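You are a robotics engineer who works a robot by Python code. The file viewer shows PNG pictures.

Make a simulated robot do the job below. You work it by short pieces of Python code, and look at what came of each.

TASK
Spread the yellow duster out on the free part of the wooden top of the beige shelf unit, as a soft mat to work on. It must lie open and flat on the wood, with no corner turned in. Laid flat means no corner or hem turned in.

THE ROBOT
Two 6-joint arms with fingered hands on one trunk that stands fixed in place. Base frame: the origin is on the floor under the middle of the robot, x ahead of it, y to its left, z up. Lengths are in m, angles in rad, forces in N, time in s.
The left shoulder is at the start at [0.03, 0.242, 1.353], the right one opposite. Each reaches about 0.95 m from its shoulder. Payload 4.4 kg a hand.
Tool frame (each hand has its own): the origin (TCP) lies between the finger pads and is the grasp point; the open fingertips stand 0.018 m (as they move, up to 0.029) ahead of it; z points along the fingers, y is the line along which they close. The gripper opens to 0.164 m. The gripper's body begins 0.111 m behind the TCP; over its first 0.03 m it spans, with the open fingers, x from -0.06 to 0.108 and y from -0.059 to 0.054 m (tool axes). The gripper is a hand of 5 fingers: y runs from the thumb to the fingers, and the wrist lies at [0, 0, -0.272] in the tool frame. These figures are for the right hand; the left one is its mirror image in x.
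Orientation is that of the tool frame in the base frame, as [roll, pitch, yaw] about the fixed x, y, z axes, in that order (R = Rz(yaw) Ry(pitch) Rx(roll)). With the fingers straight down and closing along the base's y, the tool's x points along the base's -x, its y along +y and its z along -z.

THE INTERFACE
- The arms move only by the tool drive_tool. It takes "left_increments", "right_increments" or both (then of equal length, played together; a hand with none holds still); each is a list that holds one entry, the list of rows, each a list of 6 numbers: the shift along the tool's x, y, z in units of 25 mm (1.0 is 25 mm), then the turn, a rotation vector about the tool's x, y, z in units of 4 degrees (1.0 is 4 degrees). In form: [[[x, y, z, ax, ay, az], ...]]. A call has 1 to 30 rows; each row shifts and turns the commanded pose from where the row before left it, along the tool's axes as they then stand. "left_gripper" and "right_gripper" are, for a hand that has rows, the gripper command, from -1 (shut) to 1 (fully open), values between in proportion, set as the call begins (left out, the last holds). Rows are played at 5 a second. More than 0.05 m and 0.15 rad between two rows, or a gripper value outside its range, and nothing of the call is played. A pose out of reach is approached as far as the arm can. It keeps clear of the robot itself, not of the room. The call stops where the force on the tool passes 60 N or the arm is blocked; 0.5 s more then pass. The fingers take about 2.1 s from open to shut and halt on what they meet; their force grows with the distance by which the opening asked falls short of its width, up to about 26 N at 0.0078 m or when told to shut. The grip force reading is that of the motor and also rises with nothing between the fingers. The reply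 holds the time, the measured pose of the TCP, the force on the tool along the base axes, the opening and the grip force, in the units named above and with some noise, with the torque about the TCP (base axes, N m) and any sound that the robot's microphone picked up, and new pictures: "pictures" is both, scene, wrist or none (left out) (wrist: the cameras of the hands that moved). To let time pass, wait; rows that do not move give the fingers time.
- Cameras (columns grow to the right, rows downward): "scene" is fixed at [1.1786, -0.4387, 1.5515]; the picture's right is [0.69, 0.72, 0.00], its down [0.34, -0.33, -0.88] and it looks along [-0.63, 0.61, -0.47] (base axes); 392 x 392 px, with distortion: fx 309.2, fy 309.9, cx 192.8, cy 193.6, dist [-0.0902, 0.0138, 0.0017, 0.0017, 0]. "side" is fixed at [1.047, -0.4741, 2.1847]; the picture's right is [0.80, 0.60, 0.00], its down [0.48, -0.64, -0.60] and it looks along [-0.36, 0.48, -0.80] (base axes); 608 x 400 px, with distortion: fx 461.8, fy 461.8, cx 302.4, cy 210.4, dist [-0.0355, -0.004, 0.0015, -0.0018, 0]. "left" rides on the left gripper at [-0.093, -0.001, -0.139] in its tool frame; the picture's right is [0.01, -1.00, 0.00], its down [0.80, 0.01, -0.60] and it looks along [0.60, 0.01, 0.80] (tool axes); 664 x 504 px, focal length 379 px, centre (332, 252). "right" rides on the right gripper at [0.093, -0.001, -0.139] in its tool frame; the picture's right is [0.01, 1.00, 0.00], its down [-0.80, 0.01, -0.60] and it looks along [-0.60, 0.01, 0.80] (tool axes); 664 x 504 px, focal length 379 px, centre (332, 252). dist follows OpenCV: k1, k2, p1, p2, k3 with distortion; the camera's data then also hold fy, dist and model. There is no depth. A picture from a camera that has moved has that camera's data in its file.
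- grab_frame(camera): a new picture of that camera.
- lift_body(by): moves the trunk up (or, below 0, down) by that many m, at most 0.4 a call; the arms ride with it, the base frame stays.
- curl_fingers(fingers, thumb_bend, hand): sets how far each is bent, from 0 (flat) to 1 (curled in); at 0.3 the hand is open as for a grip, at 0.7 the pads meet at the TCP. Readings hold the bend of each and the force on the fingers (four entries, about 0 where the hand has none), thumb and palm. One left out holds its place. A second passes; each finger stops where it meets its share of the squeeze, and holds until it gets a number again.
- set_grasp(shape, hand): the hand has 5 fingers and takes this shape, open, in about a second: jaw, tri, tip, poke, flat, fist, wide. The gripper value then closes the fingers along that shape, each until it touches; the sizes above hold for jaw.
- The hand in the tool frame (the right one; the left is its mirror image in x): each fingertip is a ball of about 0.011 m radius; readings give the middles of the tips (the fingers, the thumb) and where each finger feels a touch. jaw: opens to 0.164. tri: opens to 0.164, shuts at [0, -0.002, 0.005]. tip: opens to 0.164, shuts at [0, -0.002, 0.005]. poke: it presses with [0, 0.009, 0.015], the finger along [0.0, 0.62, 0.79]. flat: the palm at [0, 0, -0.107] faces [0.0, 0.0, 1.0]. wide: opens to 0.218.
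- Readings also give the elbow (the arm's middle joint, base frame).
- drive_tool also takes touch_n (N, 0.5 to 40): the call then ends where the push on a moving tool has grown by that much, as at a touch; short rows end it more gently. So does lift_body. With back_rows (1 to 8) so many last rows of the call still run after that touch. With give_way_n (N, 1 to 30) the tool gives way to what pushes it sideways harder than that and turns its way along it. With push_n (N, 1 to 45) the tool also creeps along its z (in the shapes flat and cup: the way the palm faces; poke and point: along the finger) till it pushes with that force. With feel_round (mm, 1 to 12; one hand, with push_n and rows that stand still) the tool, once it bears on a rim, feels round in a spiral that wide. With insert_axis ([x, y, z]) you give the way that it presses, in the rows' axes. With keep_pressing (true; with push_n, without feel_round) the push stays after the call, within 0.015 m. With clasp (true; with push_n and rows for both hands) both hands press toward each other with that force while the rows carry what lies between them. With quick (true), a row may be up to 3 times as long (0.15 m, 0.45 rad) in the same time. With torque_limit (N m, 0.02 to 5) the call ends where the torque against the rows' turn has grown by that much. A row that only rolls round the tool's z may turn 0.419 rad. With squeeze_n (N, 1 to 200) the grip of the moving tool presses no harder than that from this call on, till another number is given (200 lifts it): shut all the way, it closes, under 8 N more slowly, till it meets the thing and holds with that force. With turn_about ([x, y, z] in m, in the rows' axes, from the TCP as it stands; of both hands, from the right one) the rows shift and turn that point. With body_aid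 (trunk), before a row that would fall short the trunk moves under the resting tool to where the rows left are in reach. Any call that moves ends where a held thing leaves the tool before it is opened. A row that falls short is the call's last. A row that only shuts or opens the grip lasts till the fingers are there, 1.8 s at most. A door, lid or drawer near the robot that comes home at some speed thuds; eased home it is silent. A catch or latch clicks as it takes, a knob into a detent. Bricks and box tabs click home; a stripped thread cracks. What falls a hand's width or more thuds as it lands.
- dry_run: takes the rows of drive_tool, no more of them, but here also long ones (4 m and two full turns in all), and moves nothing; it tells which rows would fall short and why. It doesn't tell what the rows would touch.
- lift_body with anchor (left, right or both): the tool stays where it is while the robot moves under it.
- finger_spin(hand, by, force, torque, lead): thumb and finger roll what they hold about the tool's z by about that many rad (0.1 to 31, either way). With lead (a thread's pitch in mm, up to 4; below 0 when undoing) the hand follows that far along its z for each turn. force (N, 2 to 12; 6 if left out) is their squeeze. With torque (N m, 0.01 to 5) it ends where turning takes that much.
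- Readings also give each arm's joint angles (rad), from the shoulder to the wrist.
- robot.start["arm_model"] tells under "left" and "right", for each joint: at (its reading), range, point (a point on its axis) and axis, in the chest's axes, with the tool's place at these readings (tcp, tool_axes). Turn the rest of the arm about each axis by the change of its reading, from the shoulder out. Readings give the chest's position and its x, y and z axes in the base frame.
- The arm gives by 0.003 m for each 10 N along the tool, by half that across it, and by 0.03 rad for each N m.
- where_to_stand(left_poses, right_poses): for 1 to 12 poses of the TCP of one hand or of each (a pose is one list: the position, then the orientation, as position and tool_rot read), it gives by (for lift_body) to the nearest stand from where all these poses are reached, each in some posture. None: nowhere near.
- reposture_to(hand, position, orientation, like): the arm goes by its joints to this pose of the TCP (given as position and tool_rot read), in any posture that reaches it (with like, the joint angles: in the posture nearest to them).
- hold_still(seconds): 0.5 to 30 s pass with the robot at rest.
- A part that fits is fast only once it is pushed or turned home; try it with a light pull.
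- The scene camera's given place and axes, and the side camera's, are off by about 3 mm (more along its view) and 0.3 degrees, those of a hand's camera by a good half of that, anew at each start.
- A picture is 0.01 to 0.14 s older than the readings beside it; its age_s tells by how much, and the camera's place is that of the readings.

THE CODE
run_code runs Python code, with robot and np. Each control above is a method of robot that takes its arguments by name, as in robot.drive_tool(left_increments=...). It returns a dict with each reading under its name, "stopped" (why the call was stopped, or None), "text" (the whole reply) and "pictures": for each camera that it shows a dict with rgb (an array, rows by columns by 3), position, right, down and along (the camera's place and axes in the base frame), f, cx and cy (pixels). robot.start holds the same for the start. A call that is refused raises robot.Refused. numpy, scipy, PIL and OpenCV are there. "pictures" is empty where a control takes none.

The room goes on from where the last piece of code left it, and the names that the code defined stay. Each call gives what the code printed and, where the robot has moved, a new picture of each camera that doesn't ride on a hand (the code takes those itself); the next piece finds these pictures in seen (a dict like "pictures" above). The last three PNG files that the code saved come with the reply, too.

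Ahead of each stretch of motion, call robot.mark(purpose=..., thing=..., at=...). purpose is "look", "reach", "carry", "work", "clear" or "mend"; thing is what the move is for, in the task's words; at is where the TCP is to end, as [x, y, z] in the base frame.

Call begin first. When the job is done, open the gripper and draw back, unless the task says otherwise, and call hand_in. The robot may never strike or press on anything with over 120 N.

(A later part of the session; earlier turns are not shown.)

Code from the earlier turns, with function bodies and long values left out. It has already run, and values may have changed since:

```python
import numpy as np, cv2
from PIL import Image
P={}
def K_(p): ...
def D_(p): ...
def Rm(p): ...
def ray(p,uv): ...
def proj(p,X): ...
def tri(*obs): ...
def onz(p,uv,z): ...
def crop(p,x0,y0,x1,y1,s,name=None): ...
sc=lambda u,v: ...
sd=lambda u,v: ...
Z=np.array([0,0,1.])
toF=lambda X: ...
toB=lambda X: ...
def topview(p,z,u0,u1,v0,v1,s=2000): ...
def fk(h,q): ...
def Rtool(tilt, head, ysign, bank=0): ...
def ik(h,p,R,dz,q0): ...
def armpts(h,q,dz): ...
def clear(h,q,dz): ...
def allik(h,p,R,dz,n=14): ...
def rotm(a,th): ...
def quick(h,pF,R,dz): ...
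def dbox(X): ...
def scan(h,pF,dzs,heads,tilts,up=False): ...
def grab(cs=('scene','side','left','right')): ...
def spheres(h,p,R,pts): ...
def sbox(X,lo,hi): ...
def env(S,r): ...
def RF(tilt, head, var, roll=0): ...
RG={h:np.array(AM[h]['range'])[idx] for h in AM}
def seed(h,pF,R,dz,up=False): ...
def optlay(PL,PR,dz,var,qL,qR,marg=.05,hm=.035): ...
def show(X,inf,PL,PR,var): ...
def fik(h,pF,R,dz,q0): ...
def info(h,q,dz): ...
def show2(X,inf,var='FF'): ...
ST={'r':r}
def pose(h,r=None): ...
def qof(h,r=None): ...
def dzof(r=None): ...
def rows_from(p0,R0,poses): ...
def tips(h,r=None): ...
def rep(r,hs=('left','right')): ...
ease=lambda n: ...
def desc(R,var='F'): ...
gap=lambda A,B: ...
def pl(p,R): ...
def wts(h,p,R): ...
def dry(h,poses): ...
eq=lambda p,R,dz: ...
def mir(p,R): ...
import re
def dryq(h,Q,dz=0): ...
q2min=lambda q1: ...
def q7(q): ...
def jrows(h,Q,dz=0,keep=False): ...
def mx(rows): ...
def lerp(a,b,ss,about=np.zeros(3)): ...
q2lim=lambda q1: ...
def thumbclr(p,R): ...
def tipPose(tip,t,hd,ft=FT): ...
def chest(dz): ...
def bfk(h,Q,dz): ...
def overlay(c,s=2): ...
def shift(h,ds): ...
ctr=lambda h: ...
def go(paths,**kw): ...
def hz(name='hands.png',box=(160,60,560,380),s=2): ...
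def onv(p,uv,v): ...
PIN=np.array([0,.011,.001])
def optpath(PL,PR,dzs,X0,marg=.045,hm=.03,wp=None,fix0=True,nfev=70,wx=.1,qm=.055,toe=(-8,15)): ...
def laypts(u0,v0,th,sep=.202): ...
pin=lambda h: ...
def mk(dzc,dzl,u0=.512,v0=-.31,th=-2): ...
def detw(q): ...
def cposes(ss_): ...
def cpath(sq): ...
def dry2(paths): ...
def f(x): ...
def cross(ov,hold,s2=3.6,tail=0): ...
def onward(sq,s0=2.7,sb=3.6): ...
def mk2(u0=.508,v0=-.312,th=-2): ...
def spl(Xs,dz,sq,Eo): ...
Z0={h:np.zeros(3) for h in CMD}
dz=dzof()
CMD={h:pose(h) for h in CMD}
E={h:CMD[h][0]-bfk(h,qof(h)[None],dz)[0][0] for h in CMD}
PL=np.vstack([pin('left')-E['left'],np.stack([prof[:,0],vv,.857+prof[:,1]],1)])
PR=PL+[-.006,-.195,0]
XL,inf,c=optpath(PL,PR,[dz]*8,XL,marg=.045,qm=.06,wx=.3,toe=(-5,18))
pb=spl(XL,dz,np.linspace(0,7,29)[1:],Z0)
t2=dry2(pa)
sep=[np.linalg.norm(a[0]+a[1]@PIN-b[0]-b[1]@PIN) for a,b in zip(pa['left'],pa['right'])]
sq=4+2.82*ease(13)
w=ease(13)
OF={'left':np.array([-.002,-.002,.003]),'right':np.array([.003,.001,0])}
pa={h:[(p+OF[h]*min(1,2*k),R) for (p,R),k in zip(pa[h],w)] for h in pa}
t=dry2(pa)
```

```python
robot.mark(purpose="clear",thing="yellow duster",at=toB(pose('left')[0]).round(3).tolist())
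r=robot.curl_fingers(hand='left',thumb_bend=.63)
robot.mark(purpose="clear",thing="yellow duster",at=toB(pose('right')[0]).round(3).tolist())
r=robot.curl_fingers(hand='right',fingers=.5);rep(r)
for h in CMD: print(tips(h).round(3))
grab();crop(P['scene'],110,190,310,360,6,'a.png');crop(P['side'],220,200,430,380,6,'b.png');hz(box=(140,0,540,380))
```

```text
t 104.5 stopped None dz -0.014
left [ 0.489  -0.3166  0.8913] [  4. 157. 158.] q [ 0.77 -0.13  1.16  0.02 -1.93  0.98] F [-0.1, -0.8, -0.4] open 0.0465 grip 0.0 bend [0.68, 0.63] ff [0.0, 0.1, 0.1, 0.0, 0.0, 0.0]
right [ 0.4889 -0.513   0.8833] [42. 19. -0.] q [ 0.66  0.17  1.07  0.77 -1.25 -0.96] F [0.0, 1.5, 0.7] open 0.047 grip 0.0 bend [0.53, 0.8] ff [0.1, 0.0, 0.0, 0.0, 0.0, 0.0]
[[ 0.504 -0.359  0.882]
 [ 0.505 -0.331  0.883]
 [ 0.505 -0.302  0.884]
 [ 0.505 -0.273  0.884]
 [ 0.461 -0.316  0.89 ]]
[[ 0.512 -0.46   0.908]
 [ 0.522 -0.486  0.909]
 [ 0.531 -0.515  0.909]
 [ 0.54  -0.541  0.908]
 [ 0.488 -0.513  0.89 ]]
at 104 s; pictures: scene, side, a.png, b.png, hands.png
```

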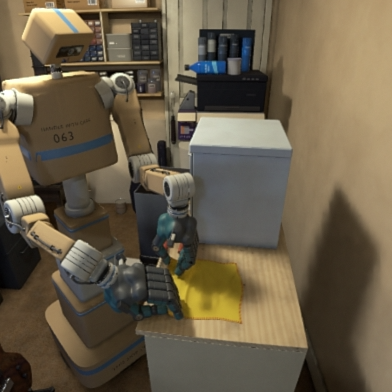

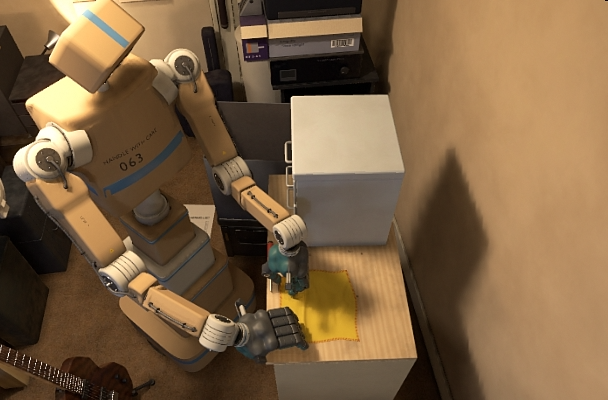

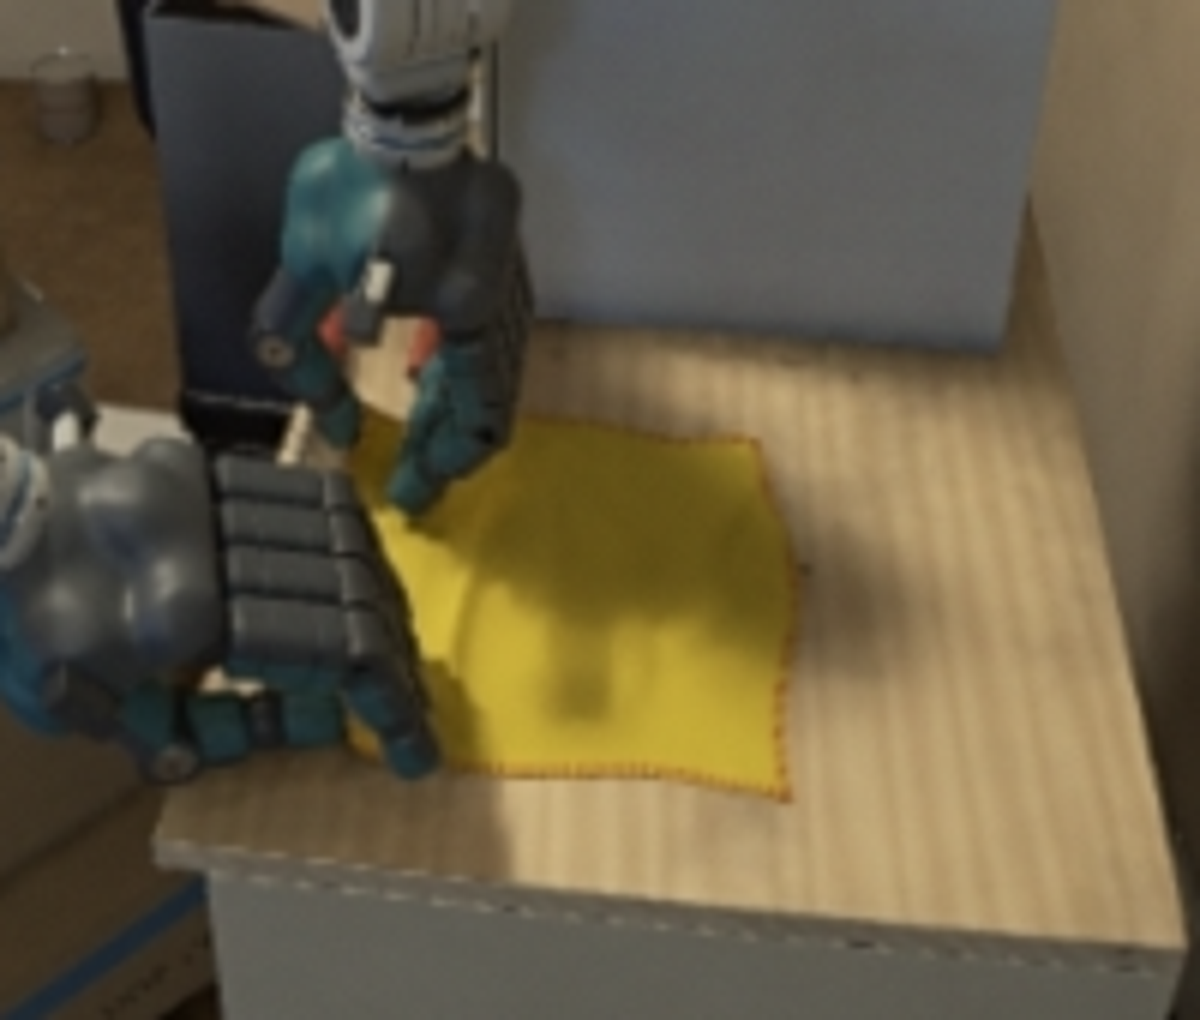

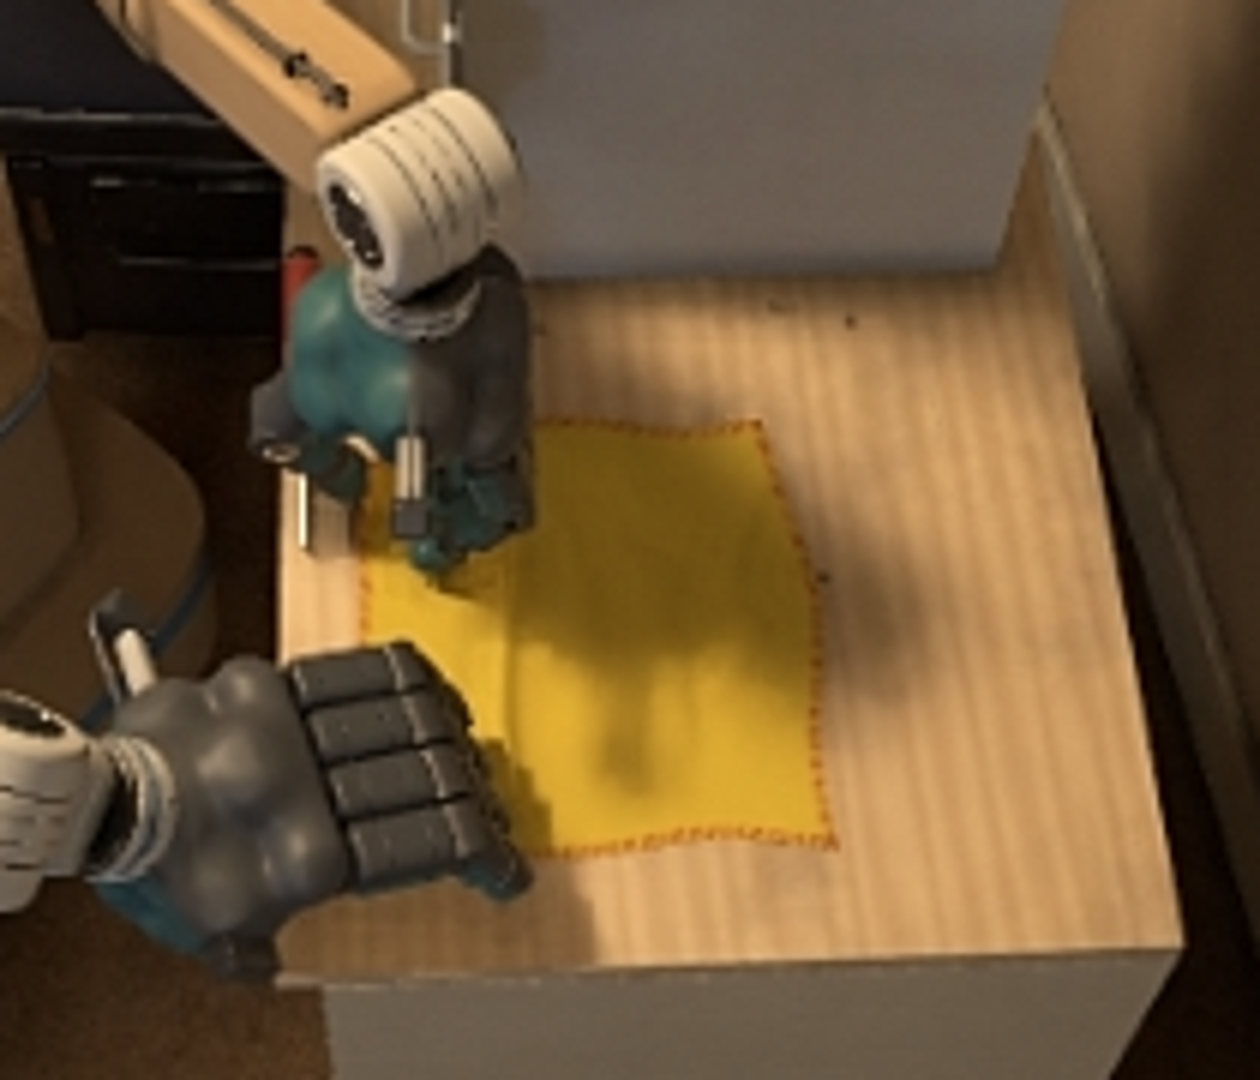

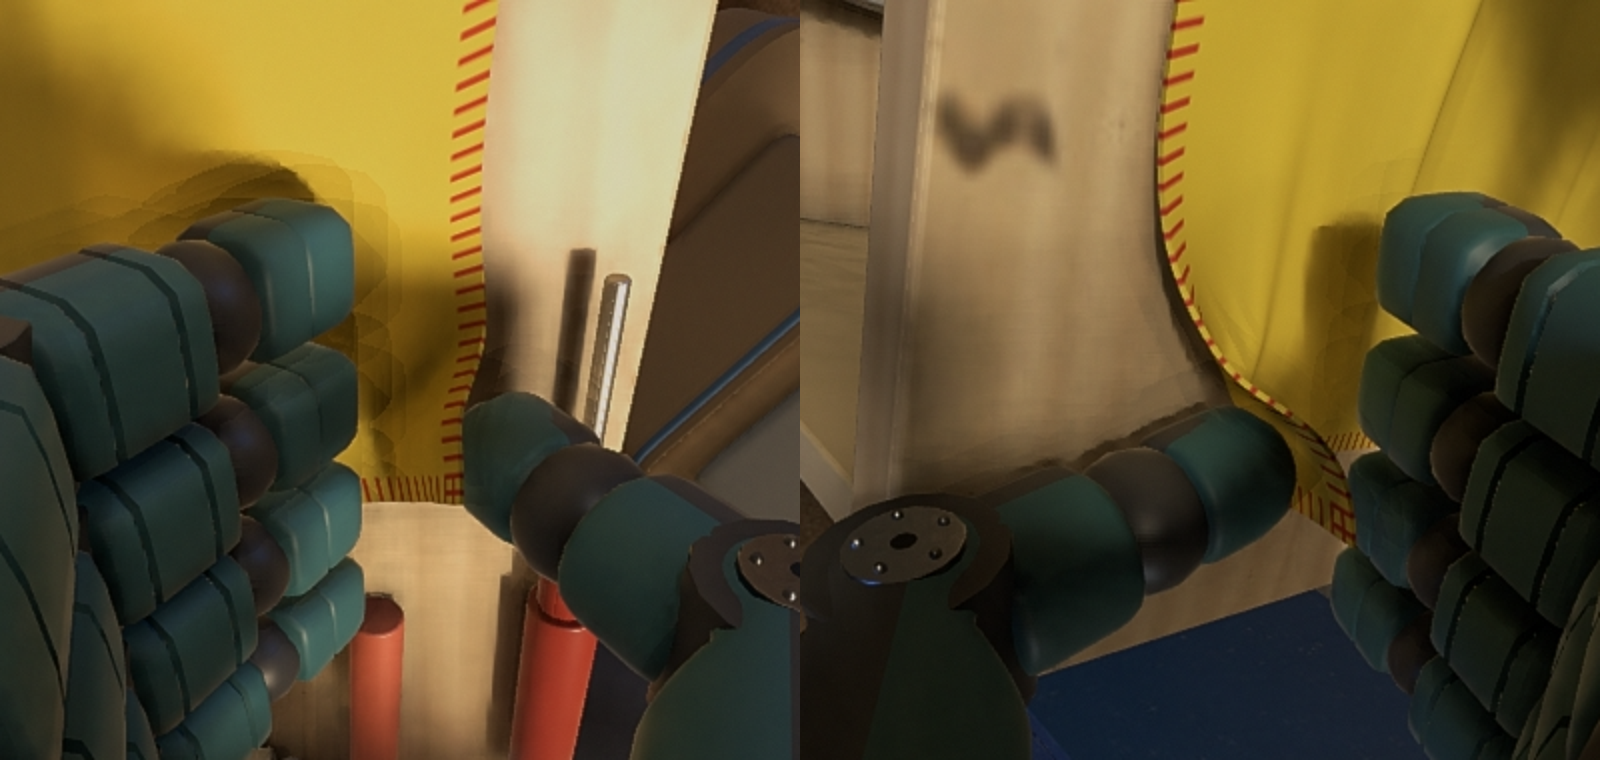

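```python
grab()
print(P.keys())
for h in ['left','right']:
    p,R=pose(h); print(h,toF(p),desc(R),qof(h)); print(np.round([toF(t) for t in tips(h)],4))
hz()
```

```text
dict_keys(['scene', 'side', 'left', 'right'])
left [ 0.18077416 -0.55371494  0.8913    ] [  4. 157. 158.] [ 0.771 -0.133  1.155  0.016 -1.927  0.976]
[[ 0.1657 -0.5965  0.8821]
 [ 0.1842 -0.5748  0.8834]
 [ 0.202  -0.5527  0.8837]
 [ 0.2207 -0.5304  0.8844]
 [ 0.1595 -0.536   0.8902]]
right [ 0.0571089 -0.7063621  0.8833   ] [42. 19. -0.] [ 0.658  0.166  1.072  0.768 -1.246 -0.956]
[[ 0.1088 -0.6799  0.9083]
 [ 0.0995 -0.7062  0.9086]
 [ 0.0883 -0.7343  0.9091]
 [ 0.0792 -0.7601  0.9084]
 [ 0.056  -0.7056  0.8902]]
at 104 s; pictures: hands.png
```

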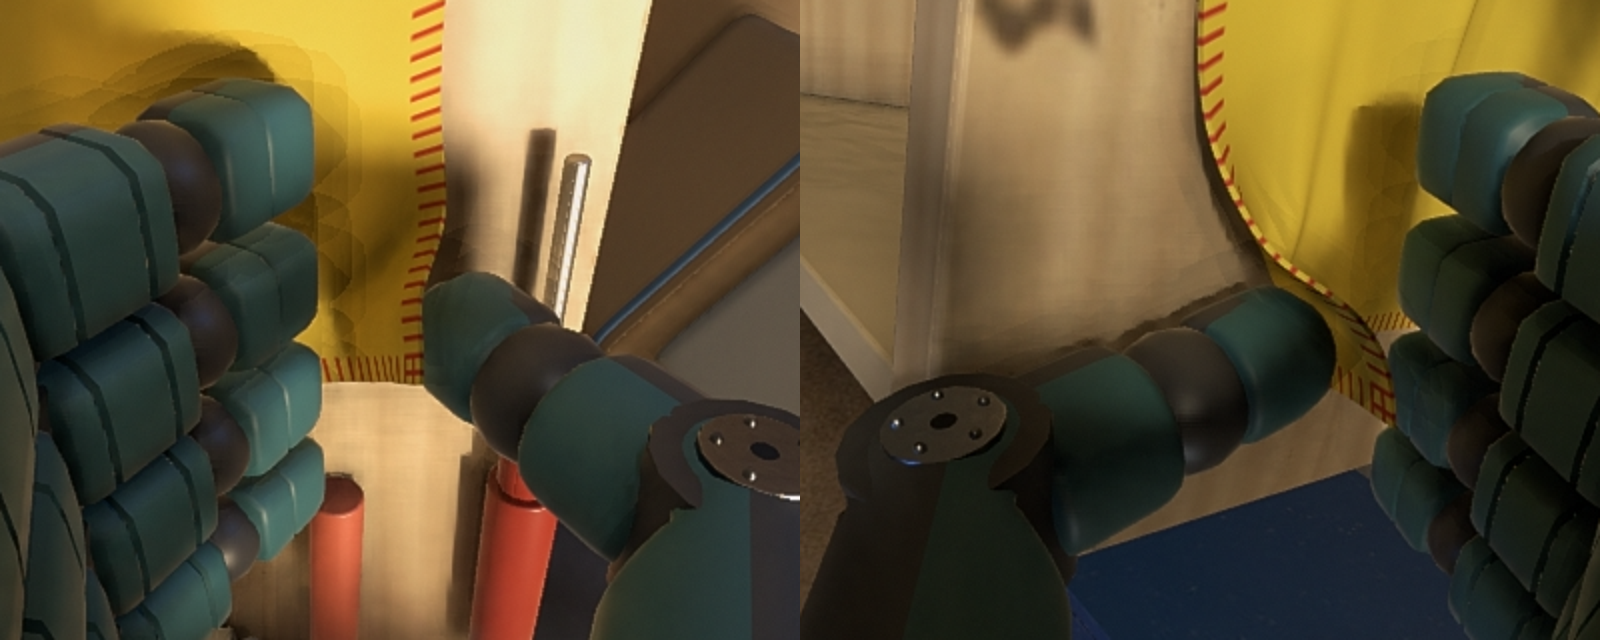

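```python
Image.fromarray(P['right']['rgb']).resize((1328,1008),Image.BICUBIC).save('r.png')
Image.fromarray(P['side']['rgb']).resize((1216,800),Image.BICUBIC).save('s.png')
Image.fromarray(P['scene']['rgb']).resize((1176,1176),Image.BICUBIC).save('c.png')
for h in ['left','right']:
    p,R=pose(h); print(h,p,desc(R),CMD[h][0]); print(np.round(tips(h),4))
print(ST['r']['text'])
```

```text
left [ 0.48895201 -0.31655246  0.8913    ] [  4. 157. 158.] [ 0.48620248 -0.31868049  0.89303658]
[[ 0.5042 -0.3593  0.8821]
 [ 0.5049 -0.3308  0.8834]
 [ 0.5048 -0.3024  0.8837]
 [ 0.5053 -0.2733  0.8844]
 [ 0.4612 -0.3162  0.8902]]
right [ 0.48891003 -0.51300665  0.8833    ] [42. 19. -0.] [ 0.48748032 -0.51314927  0.88217607]
[[ 0.5124 -0.4599  0.9083]
 [ 0.5218 -0.4862  0.9086]
 [ 0.5307 -0.515   0.9091]
 [ 0.5399 -0.5409  0.9084]
 [ 0.4876 -0.5131  0.8902]]
t: 104.5
left_position: [0.5792, 0.0617, 0.8913]
left_tool_rot: [-3.08, -0.025, 2.242]
left_wrist_force: [-0.1, -0.8, -0.4]
left_mean force: [-0.12, -0.14, 0.24]
left_moment: [0.02, -0.01, 0.0]
left_opening: 0.0465
left_grip_force: 0.0
left_shape: fingers
left_bend: [0.68, 0.63]
left_finger forces: [0.0, 0.1, 0.1, 0.0, 0.0, 0.0]
left_fingertips: [[-0.0428, 0.0161, 0.0072], [-0.0143, 0.0165, 0.0065], [0.0141, 0.0162, 0.007], [0.0432, 0.0164, 0.007], [0.0001, -0.0276, 0.0028]]
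left_joint angles: [0.771, -0.133, 0.0, 1.155, 0.016, -1.927, 0.976]
left_elbow: [0.2794, 0.1593, 1.1011]
right_position: [0.7028, -0.091, 0.8833]
right_tool_rot: [2.417, 0.0, 2.577]
right_wrist_force: [0.0, 1.5, 0.7]
right_mean force: [-0.07, 0.02, 0.08]
right_moment: [0.02, -0.03, 0.03]
right_opening: 0.047
right_grip_force: 0.0
right_shape: fingers
right_bend: [0.53, 0.8]
right_finger forces: [0.1, 0.0, 0.0, 0.0, 0.0, 0.0]
right_fingertips: [[0.0428, 0.0459, 0.0073], [0.0149, 0.0465, 0.0074], [-0.0153, 0.0463, 0.0065], [-0.0427, 0.0461, 0.0073], [0.0003, 0.0036, -0.006]]
right_joint angles: [0.658, 0.166, 0.0, 1.072, 0.768, -1.246, -0.956]
right_elbow: [0.2727, -0.2731, 1.0832]
trunk travel left (down, up): [-0.589, 0.152]
chest position: [0.0116, -0.0011, 1.337]
chest axes: [[0.9999, 0.0, -0.0129], [0.0, 1.0, 0.0009], [0.0129, -0.0009, 0.9999]]
at 104 s; pictures: r.png, s.png, c.png
```

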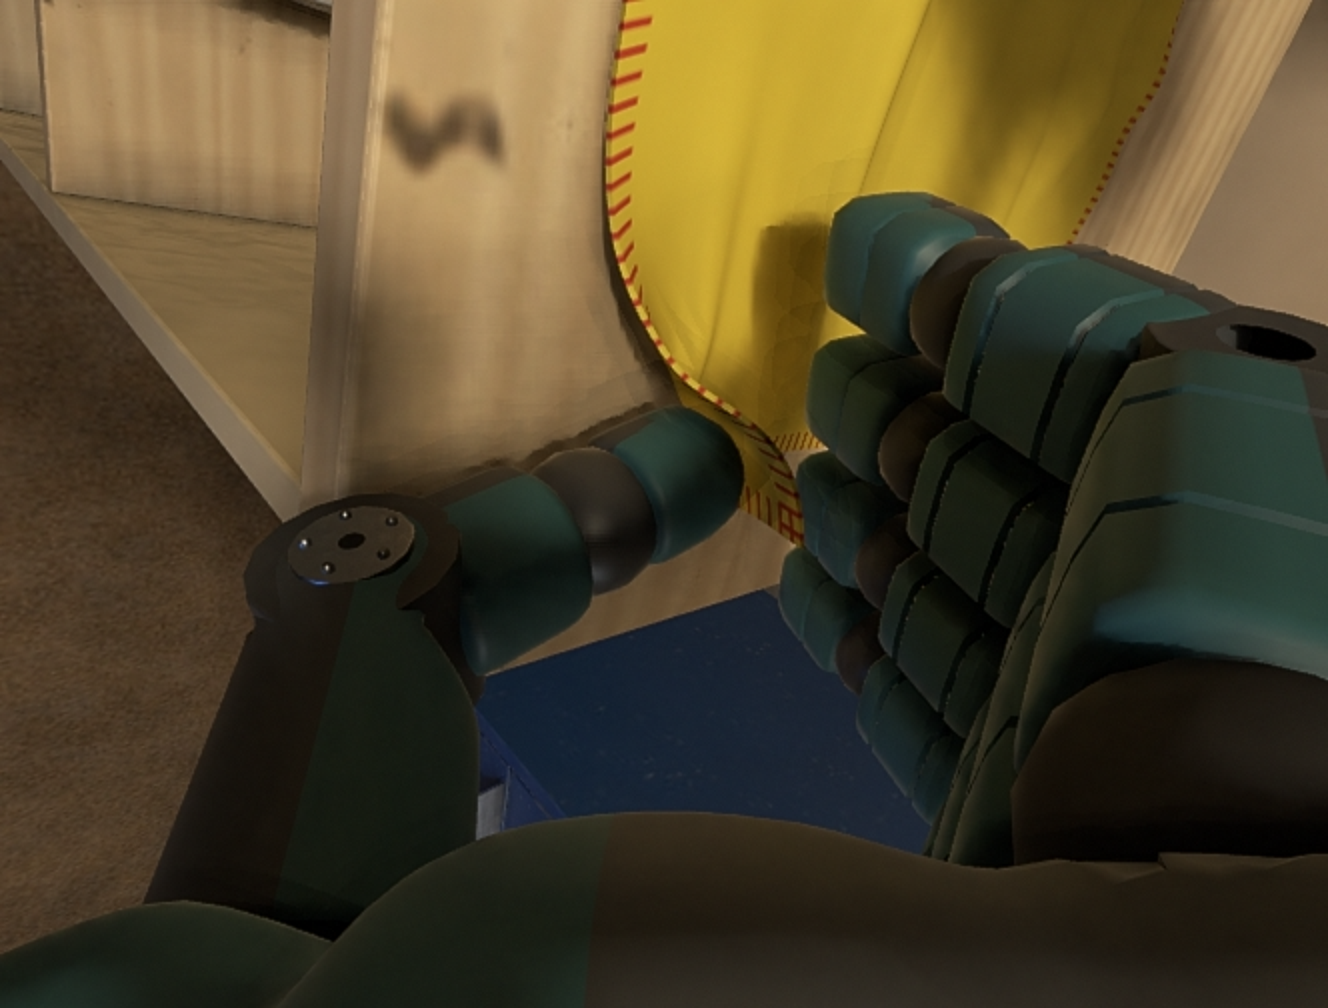

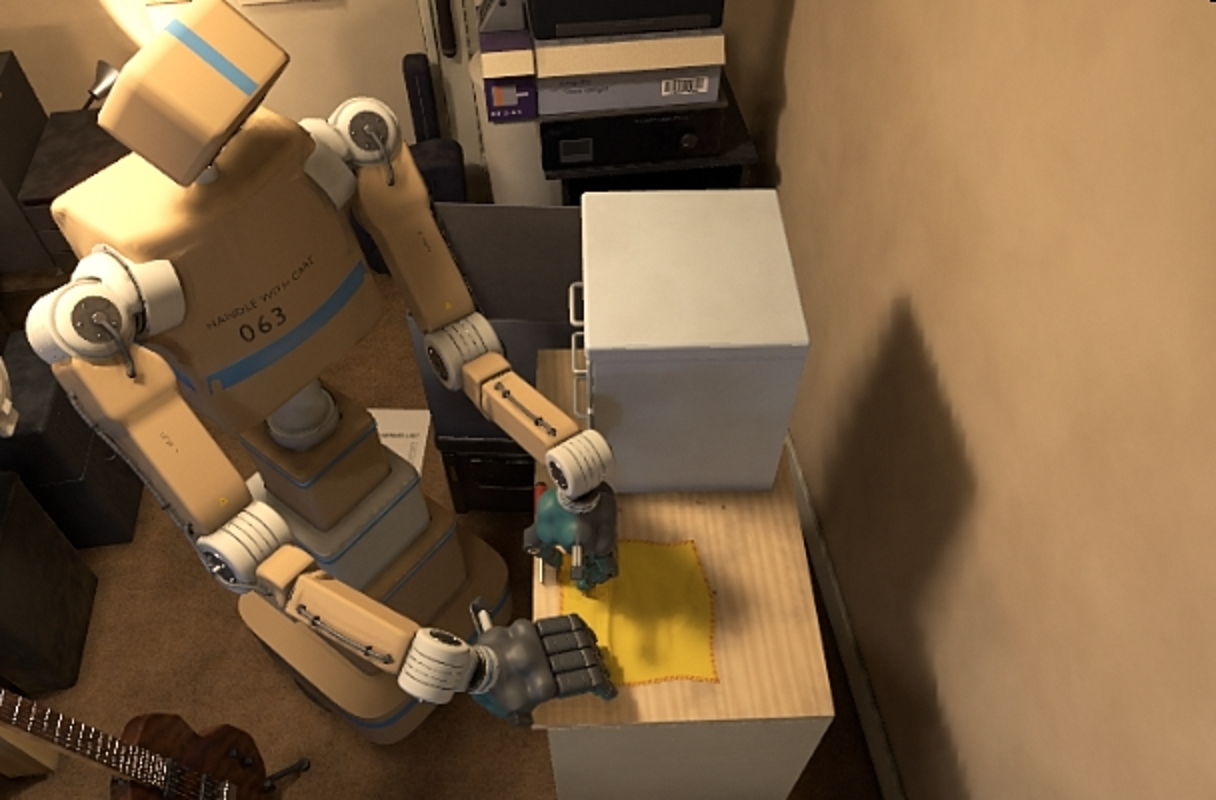

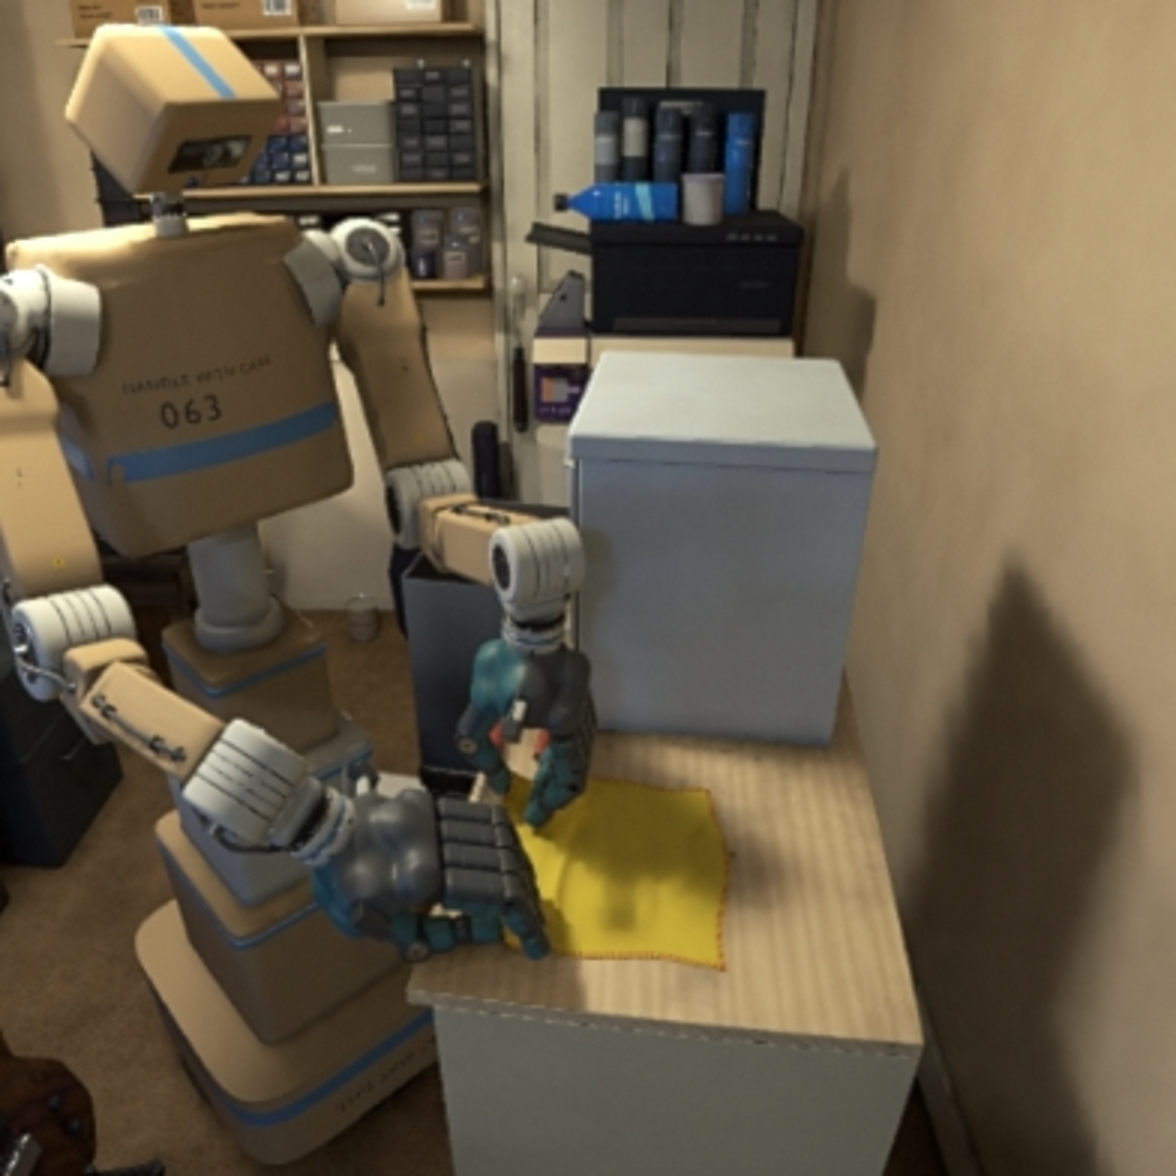

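```python
dz=dzof()
for h in ['left','right']:
    print(h,'start',pose(h,robot.start)[0].round(3),desc(pose(h,robot.start)[1]),robot.start[h+'_joint angles'])
def chk(h,path,dz=dz,q0=None):
    q=qof(h) if q0 is None else q0
    for p,R in path:
        q,e=fik(h,p,R,dz,q)
        pp,RR,pts=bfk(h,q[None],dz);S,r_=spheres(h,pp,RR,pts);E=env(S,r_)[0]
        cab=(np.minimum(sbox(S,[.512,-.19,.8],[.826,.146,1.241]),sbox(S,[.488,-.065,.88],[.52,.03,1.17]))-r_)[0]
        print(p.round(3),desc(R),q.round(2),'e%.3f'%e,'env %.3f cab %.3f'%(E.min(),cab.min()),'q2m %.2f'%((q[1] if h=='left' else -q[1])-q2lim(q[0])))
    return q
qL=qof('left')
for qe in [[0.55,-0.10,1.55,0.02,-1.85,0.976],[0.45,-0.08,1.65,0.2,-1.75,0.976],[0.45,-0.08,1.7,-0.2,-1.75,0.976],[0.75,-0.12,1.45,0.0,-1.85,0.976],[0.6,-0.11,1.6,-0.3,-1.8,0.976]]:
    Q=qL+(np.array(qe)-qL)*np.linspace(0,1,6)[:,None]
    pp,RR,pts=bfk('left',Q,dz);S,r_=spheres('left',pp,RR,pts)
    cab=(np.minimum(sbox(S,[.512,-.19,.8],[.826,.146,1.241]),sbox(S,[.488,-.065,.88],[.52,.03,1.17]))-r_).min(1)
    print(qe,pp[-1].round(3),desc(RR[-1]),cab.round(3),env(S,r_).min(1).round(3))
```

```text
left start [0.433 0.087 1.37 ] [  0. 163. 112.] [0.457, 2.466, 0.0, 2.105, -0.579, 1.559, -1.119]
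right start [ 0.434 -0.523  1.371] [  0. 110.  59.] [1.977, 0.281, 0.0, 0.063, 0.34, -2.005, -1.403]
[0.55, -0.1, 1.55, 0.02, -1.85, 0.976] [ 0.522 -0.29   0.907] [ 13. -67. -72.] [ 0.033  0.029  0.017  0.008  0.003 -0.009] [ 0.033  0.029  0.017  0.008  0.003 -0.009]
[0.45, -0.08, 1.65, 0.2, -1.75, 0.976] [ 0.501 -0.302  0.905] [ 23. -86. -90.] [ 0.033  0.023  0.008  0.    -0.019 -0.036] [ 0.033  0.023  0.008  0.    -0.019 -0.036]
[0.45, -0.08, 1.7, -0.2, -1.75, 0.976] [ 0.585 -0.235  0.92 ] [ 23. -24. -37.] [ 0.033  0.023  0.008 -0.001 -0.026 -0.052] [ 0.033  0.023  0.008 -0.001 -0.026 -0.052]
[0.75, -0.12, 1.45, 0.0, -1.85, 0.976] [ 0.539 -0.356  0.983] [ 17. -58. -59.] [0.033 0.032 0.032 0.03  0.026 0.022] [0.033 0.032 0.032 0.03  0.026 0.022]
[0.6, -0.11, 1.6, -0.3, -1.8, 0.976] [ 0.6   -0.269  0.964] [ 24. -15. -26.] [ 0.033  0.031  0.021  0.013  0.007 -0.01 ] [ 0.033  0.031  0.021  0.013  0.007 -0.01 ]
at 104 s; pictures: none, as the robot has not moved
```

```python
for qe in [[0.85,-0.14,1.22,0.05,-1.92,0.976],[0.87,-0.14,1.18,0.1,-1.93,0.976],[1.0,-0.14,1.35,0.6,-1.85,0.976],[1.0,-0.14,1.3,0.7,-1.9,0.976],[1.05,-0.14,1.3,0.5,-1.9,0.976],[1.0,-0.14,1.4,0.8,-1.9,0.976]]:
    Q=qL+(np.array(qe)-qL)*np.linspace(0,1,6)[:,None]
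    pp,RR,pts=bfk('left',Q,dz);S,r_=spheres('left',pp,RR,pts)
    cab=(np.minimum(sbox(S,[.512,-.19,.8],[.826,.146,1.241]),sbox(S,[.488,-.065,.88],[.52,.03,1.17]))-r_).min(1)
    print(qe,pp[0].round(3),pp[-1].round(3),desc(RR[-1]),cab.round(3),env(S,r_).min(1).round(3))
pR,RR_=CMD['right']
d=-np.array([np.cos(np.radians(25)),np.sin(np.radians(25)),0])
R1=[(pR+d*0.065*s+Z*0.008*s*s,RR_) for s in ease(6)]
qr=chk('right',R1)
R2=lerp(R1[-1],(np.array([0.33,-0.66,1.02]),RF(48,15,'F')),ease(10))
chk('right',R2,q0=qr)
```

```text
[0.85, -0.14, 1.22, 0.05, -1.92, 0.976] [ 0.492 -0.317  0.892] [ 0.502 -0.364  0.956] [  6. -86. -83.] [0.033 0.034 0.035 0.037 0.039 0.04 ] [0.033 0.034 0.035 0.037 0.039 0.04 ]
[0.87, -0.14, 1.18, 0.1, -1.93, 0.976] [ 0.492 -0.317  0.892] [ 0.489 -0.369  0.954] [   6. -115. -111.] [0.033 0.034 0.036 0.038 0.04  0.042] [0.033 0.034 0.036 0.038 0.04  0.042]
[1.0, -0.14, 1.35, 0.6, -1.85, 0.976] [ 0.492 -0.317  0.892] [ 0.396 -0.48   1.125] [  36. -119.  -97.] [0.033 0.036 0.04  0.045 0.05  0.06 ] [0.033 0.036 0.04  0.045 0.05  0.06 ]
[1.0, -0.14, 1.3, 0.7, -1.9, 0.976] [ 0.492 -0.317  0.892] [ 0.369 -0.468  1.114] [  37. -132. -108.] [0.033 0.036 0.04  0.044 0.05  0.058] [0.033 0.036 0.04  0.044 0.05  0.058]
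[1.05, -0.14, 1.3, 0.5, -1.9, 0.976] [ 0.492 -0.317  0.892] [ 0.416 -0.473  1.121] [  29. -115.  -95.] [0.033 0.036 0.041 0.048 0.055 0.066] [0.033 0.036 0.041 0.048 0.055 0.066]
[1.0, -0.14, 1.4, 0.8, -1.9, 0.976] [ 0.492 -0.317  0.892] [ 0.346 -0.47   1.158] [  43. -131. -102.] [0.033 0.036 0.04  0.045 0.051 0.062] [0.033 0.036 0.04  0.045 0.051 0.062]
[ 0.483 -0.515  0.882] [41. 18. -0.] [ 0.64  0.17  1.1   0.77 -1.26 -0.95] e0.000 env 0.014 cab 0.271 q2m 0.01
[ 0.472 -0.52   0.883] [41. 18. -0.] [ 0.62  0.19  1.13  0.79 -1.28 -0.95] e0.000 env 0.016 cab 0.277 q2m -0.02
[ 0.458 -0.527  0.884] [41. 18. -0.] [ 0.59  0.22  1.17  0.81 -1.29 -0.95] e0.000 env 0.023 cab 0.287 q2m -0.04
[ 0.444 -0.533  0.887] [41. 18. -0.] [ 0.57  0.24  1.21  0.83 -1.31 -0.95] e0.000 env 0.034 cab 0.296 q2m -0.07
[ 0.433 -0.539  0.889] [41. 18. -0.] [ 0.55  0.27  1.23  0.85 -1.32 -0.95] e0.000 env 0.044 cab 0.304 q2m -0.10
[ 0.429 -0.541  0.89 ] [41. 18. -0.] [ 0.55  0.28  1.25  0.86 -1.33 -0.95] e0.000 env 0.048 cab 0.307 q2m -0.11
[ 0.426 -0.544  0.894] [42. 18. -0.] [ 0.54  0.29  1.25  0.87 -1.33 -0.94] e0.000 env 0.052 cab 0.312 q2m -0.12
[ 0.418 -0.553  0.904] [42. 18. -0.] [ 0.54  0.32  1.27  0.91 -1.34 -0.93] e0.000 env 0.064 cab 0.323 q2m -0.15
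[ 0.407 -0.566  0.918] [43. 18. -0.] [ 0.54  0.36  1.3   0.96 -1.35 -0.92] e0.000 env 0.082 cab 0.339 q2m -0.20
[ 0.394 -0.583  0.936] [44. 17. -0.] [ 0.53  0.42  1.32  1.02 -1.36 -0.91] e0.000 env 0.106 cab 0.359 q2m -0.26
[ 0.379 -0.6    0.955] [45. 17. -0.] [ 0.53  0.48  1.33  1.09 -1.37 -0.9 ] e0.000 env 0.133 cab 0.382 q2m -0.32
[ 0.365 -0.618  0.974] [46. 16. -0.] [ 0.53  0.55  1.34  1.16 -1.37 -0.89] e0.000 env 0.161 cab 0.404 q2m -0.38
[ 0.351 -0.634  0.992] [47. 16. -0.] [ 0.53  0.61  1.34  1.23 -1.37 -0.89] e0.000 env 0.187 cab 0.425 q2m -0.44
[ 0.34  -0.648  1.006] [47. 15. -0.] [ 0.54  0.65  1.34  1.28 -1.36 -0.9 ] e0.000 env 0.208 cab 0.442 q2m -0.49
[ 0.333 -0.657  1.016] [48. 15. -0.] [ 0.54  0.69  1.33  1.32 -1.36 -0.9 ] e0.000 env 0.223 cab 0.453 q2m -0.52
[ 0.33 -0.66  1.02] [48. 15.  0.] [ 0.54  0.7   1.33  1.33 -1.36 -0.9 ] e0.000 env 0.228 cab 0.458 q2m -0.53
at 104 s; pictures: none, as the robot has not moved
```

```python
def jpath(h,qa,qb,ss,start):
    Q=qa+(np.array(qb)-qa)*np.array(ss)[:,None]
    pp,RR,_=bfk(h,np.vstack([qa,Q]),dzof())
    dp=start[0]-pp[0];dR=start[1]@RR[0].T
    return [(pp[i]+dp,dR@RR[i]) for i in range(1,len(pp))]
CMD['left']=pose('left')
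ss=ease(7)
L1=jpath('left',qL,[0.85,-0.135,1.21,0.08,-1.91,0.976],ss,CMD['left'])
R1=[(pR+d*0.065*s+Z*0.008*s*s,RR_) for s in ss]
ql=qL;qr=qof('right');gs=[]
for a,b in zip(L1,R1):
    ql,_=fik('left',*a,dz,ql);qr,_=fik('right',*b,dz,qr)
    A,r_=spheres('left',*bfk('left',ql[None],dz));B,_=spheres('right',*bfk('right',qr[None],dz))
    gs.append((np.linalg.norm(A[0][:,None]-B[0][None],axis=-1)-r_[:,None]-r_[None]).min())
print(np.round(gs,3))
t_=dry2({'left':L1,'right':R1});print(t_)
if min(gs)>0.01 and 'short' not in t_.replace('No row would fall short','').replace('no row','') :
    robot.mark(purpose='clear',thing='yellow duster',at=[float(x) for x in toB(R1[-1][0])])
    r=go({'left':L1,'right':R1},touch_n=8) if False else go({'left':L1,'right':R1})
    grab();hz(box=(100,0,600,420))
```

```text
[0.061 0.071 0.084 0.1   0.114 0.117 0.118]
every row is in reach
t 106.9 stopped None dz -0.014
left [ 0.4963 -0.3668  0.9543] [  7. -99. -96.] q [ 0.85 -0.13  1.21  0.09 -1.91  0.98] F [0.0, 1.2, -0.3] open 0.0465 grip 0.0 bend [0.68, 0.63] ff [0.1, 0.0, 0.1, 0.0, 0.0, 0.0]
right [ 0.4292 -0.5398  0.8888] [41. 19.  0.] q [ 0.55  0.27  1.23  0.86 -1.32 -0.95] F [0.3, 0.3, -0.1] open 0.0511 grip 0.1 bend [0.5, 0.8] ff [0.0, 0.1, 0.1, 0.0, 0.0, 0.0]
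at 107 s; pictures: scene, side, hands.png
```

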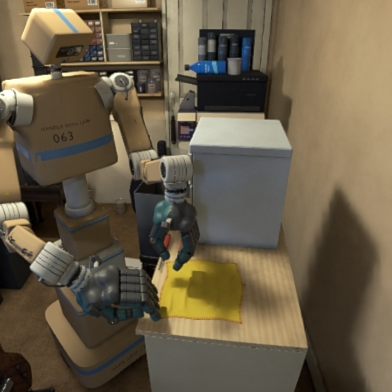

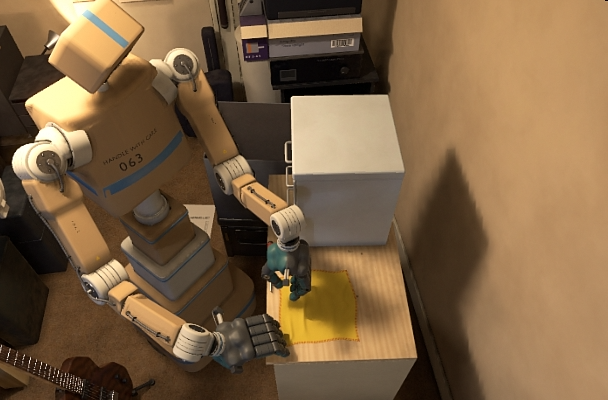

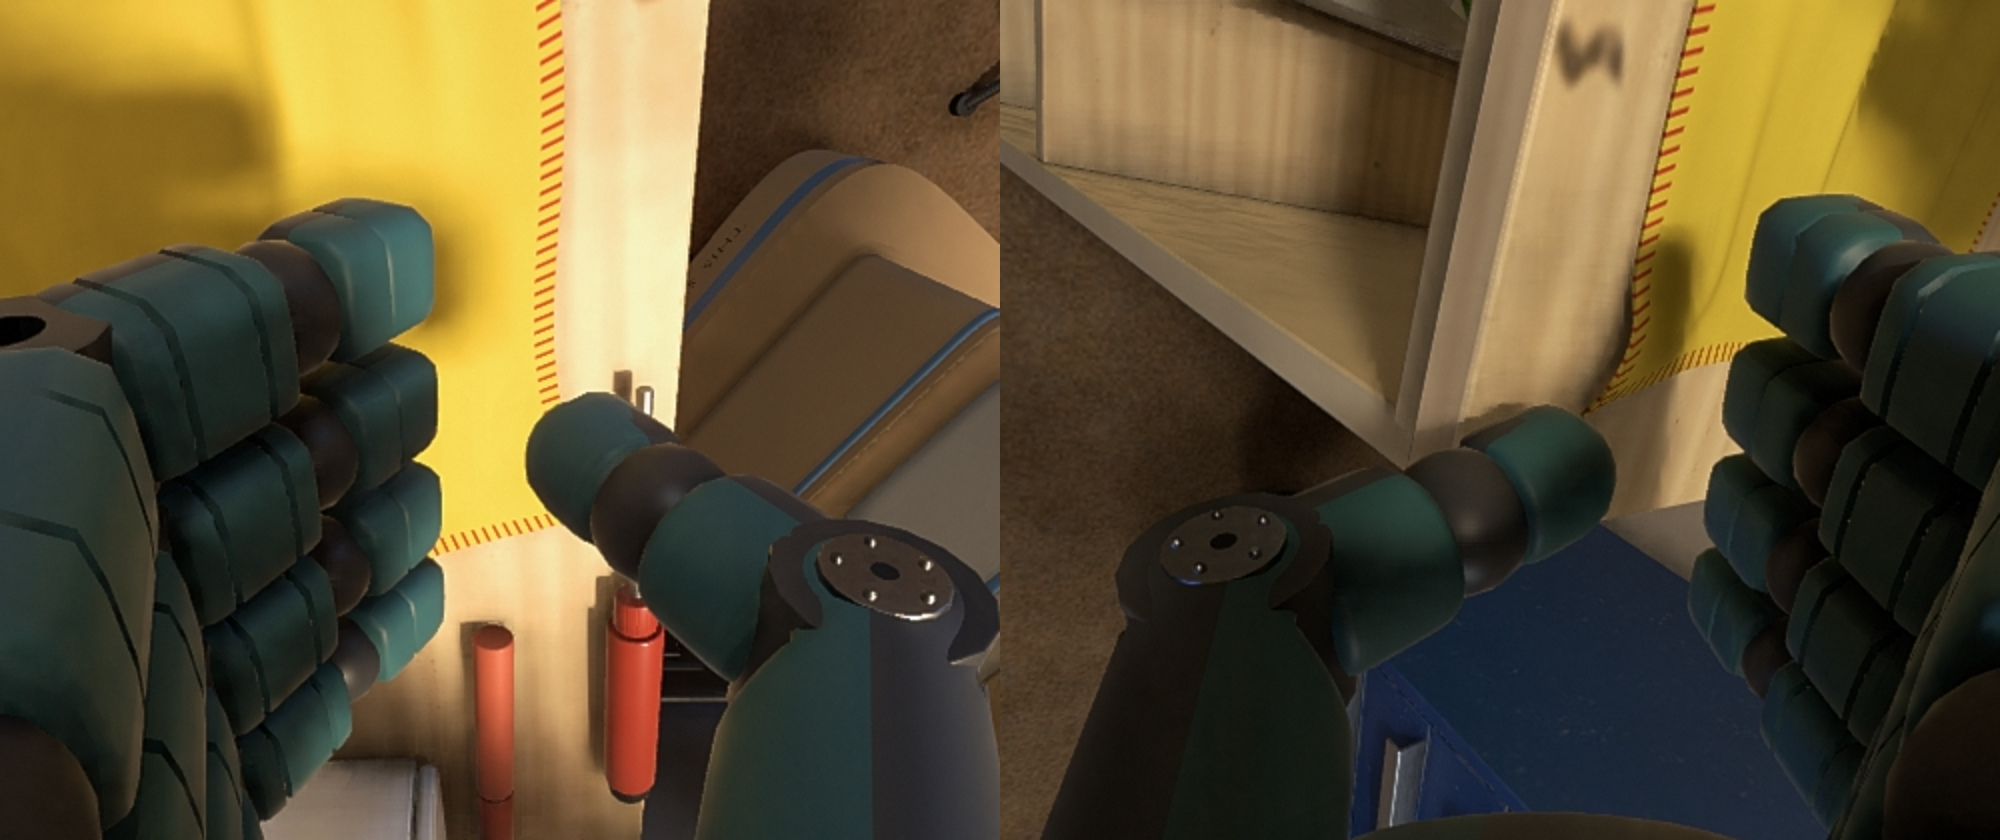

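```python
crop(P['right'],280,80,460,260,6,'r.png')
crop(P['scene'],130,250,270,350,8,'c.png')
Image.fromarray(topview(P['side'],.86,.41,.88,-.6,-.2,2200)).save('s.png')
print(tips('right').round(4))
```

```text
[[ 0.4558 -0.4843  0.919 ]
 [ 0.4654 -0.5125  0.9188]
 [ 0.4744 -0.5392  0.9185]
 [ 0.4839 -0.5661  0.9184]
 [ 0.4279 -0.5399  0.8957]]
at 107 s; pictures: r.png, c.png, s.png
```

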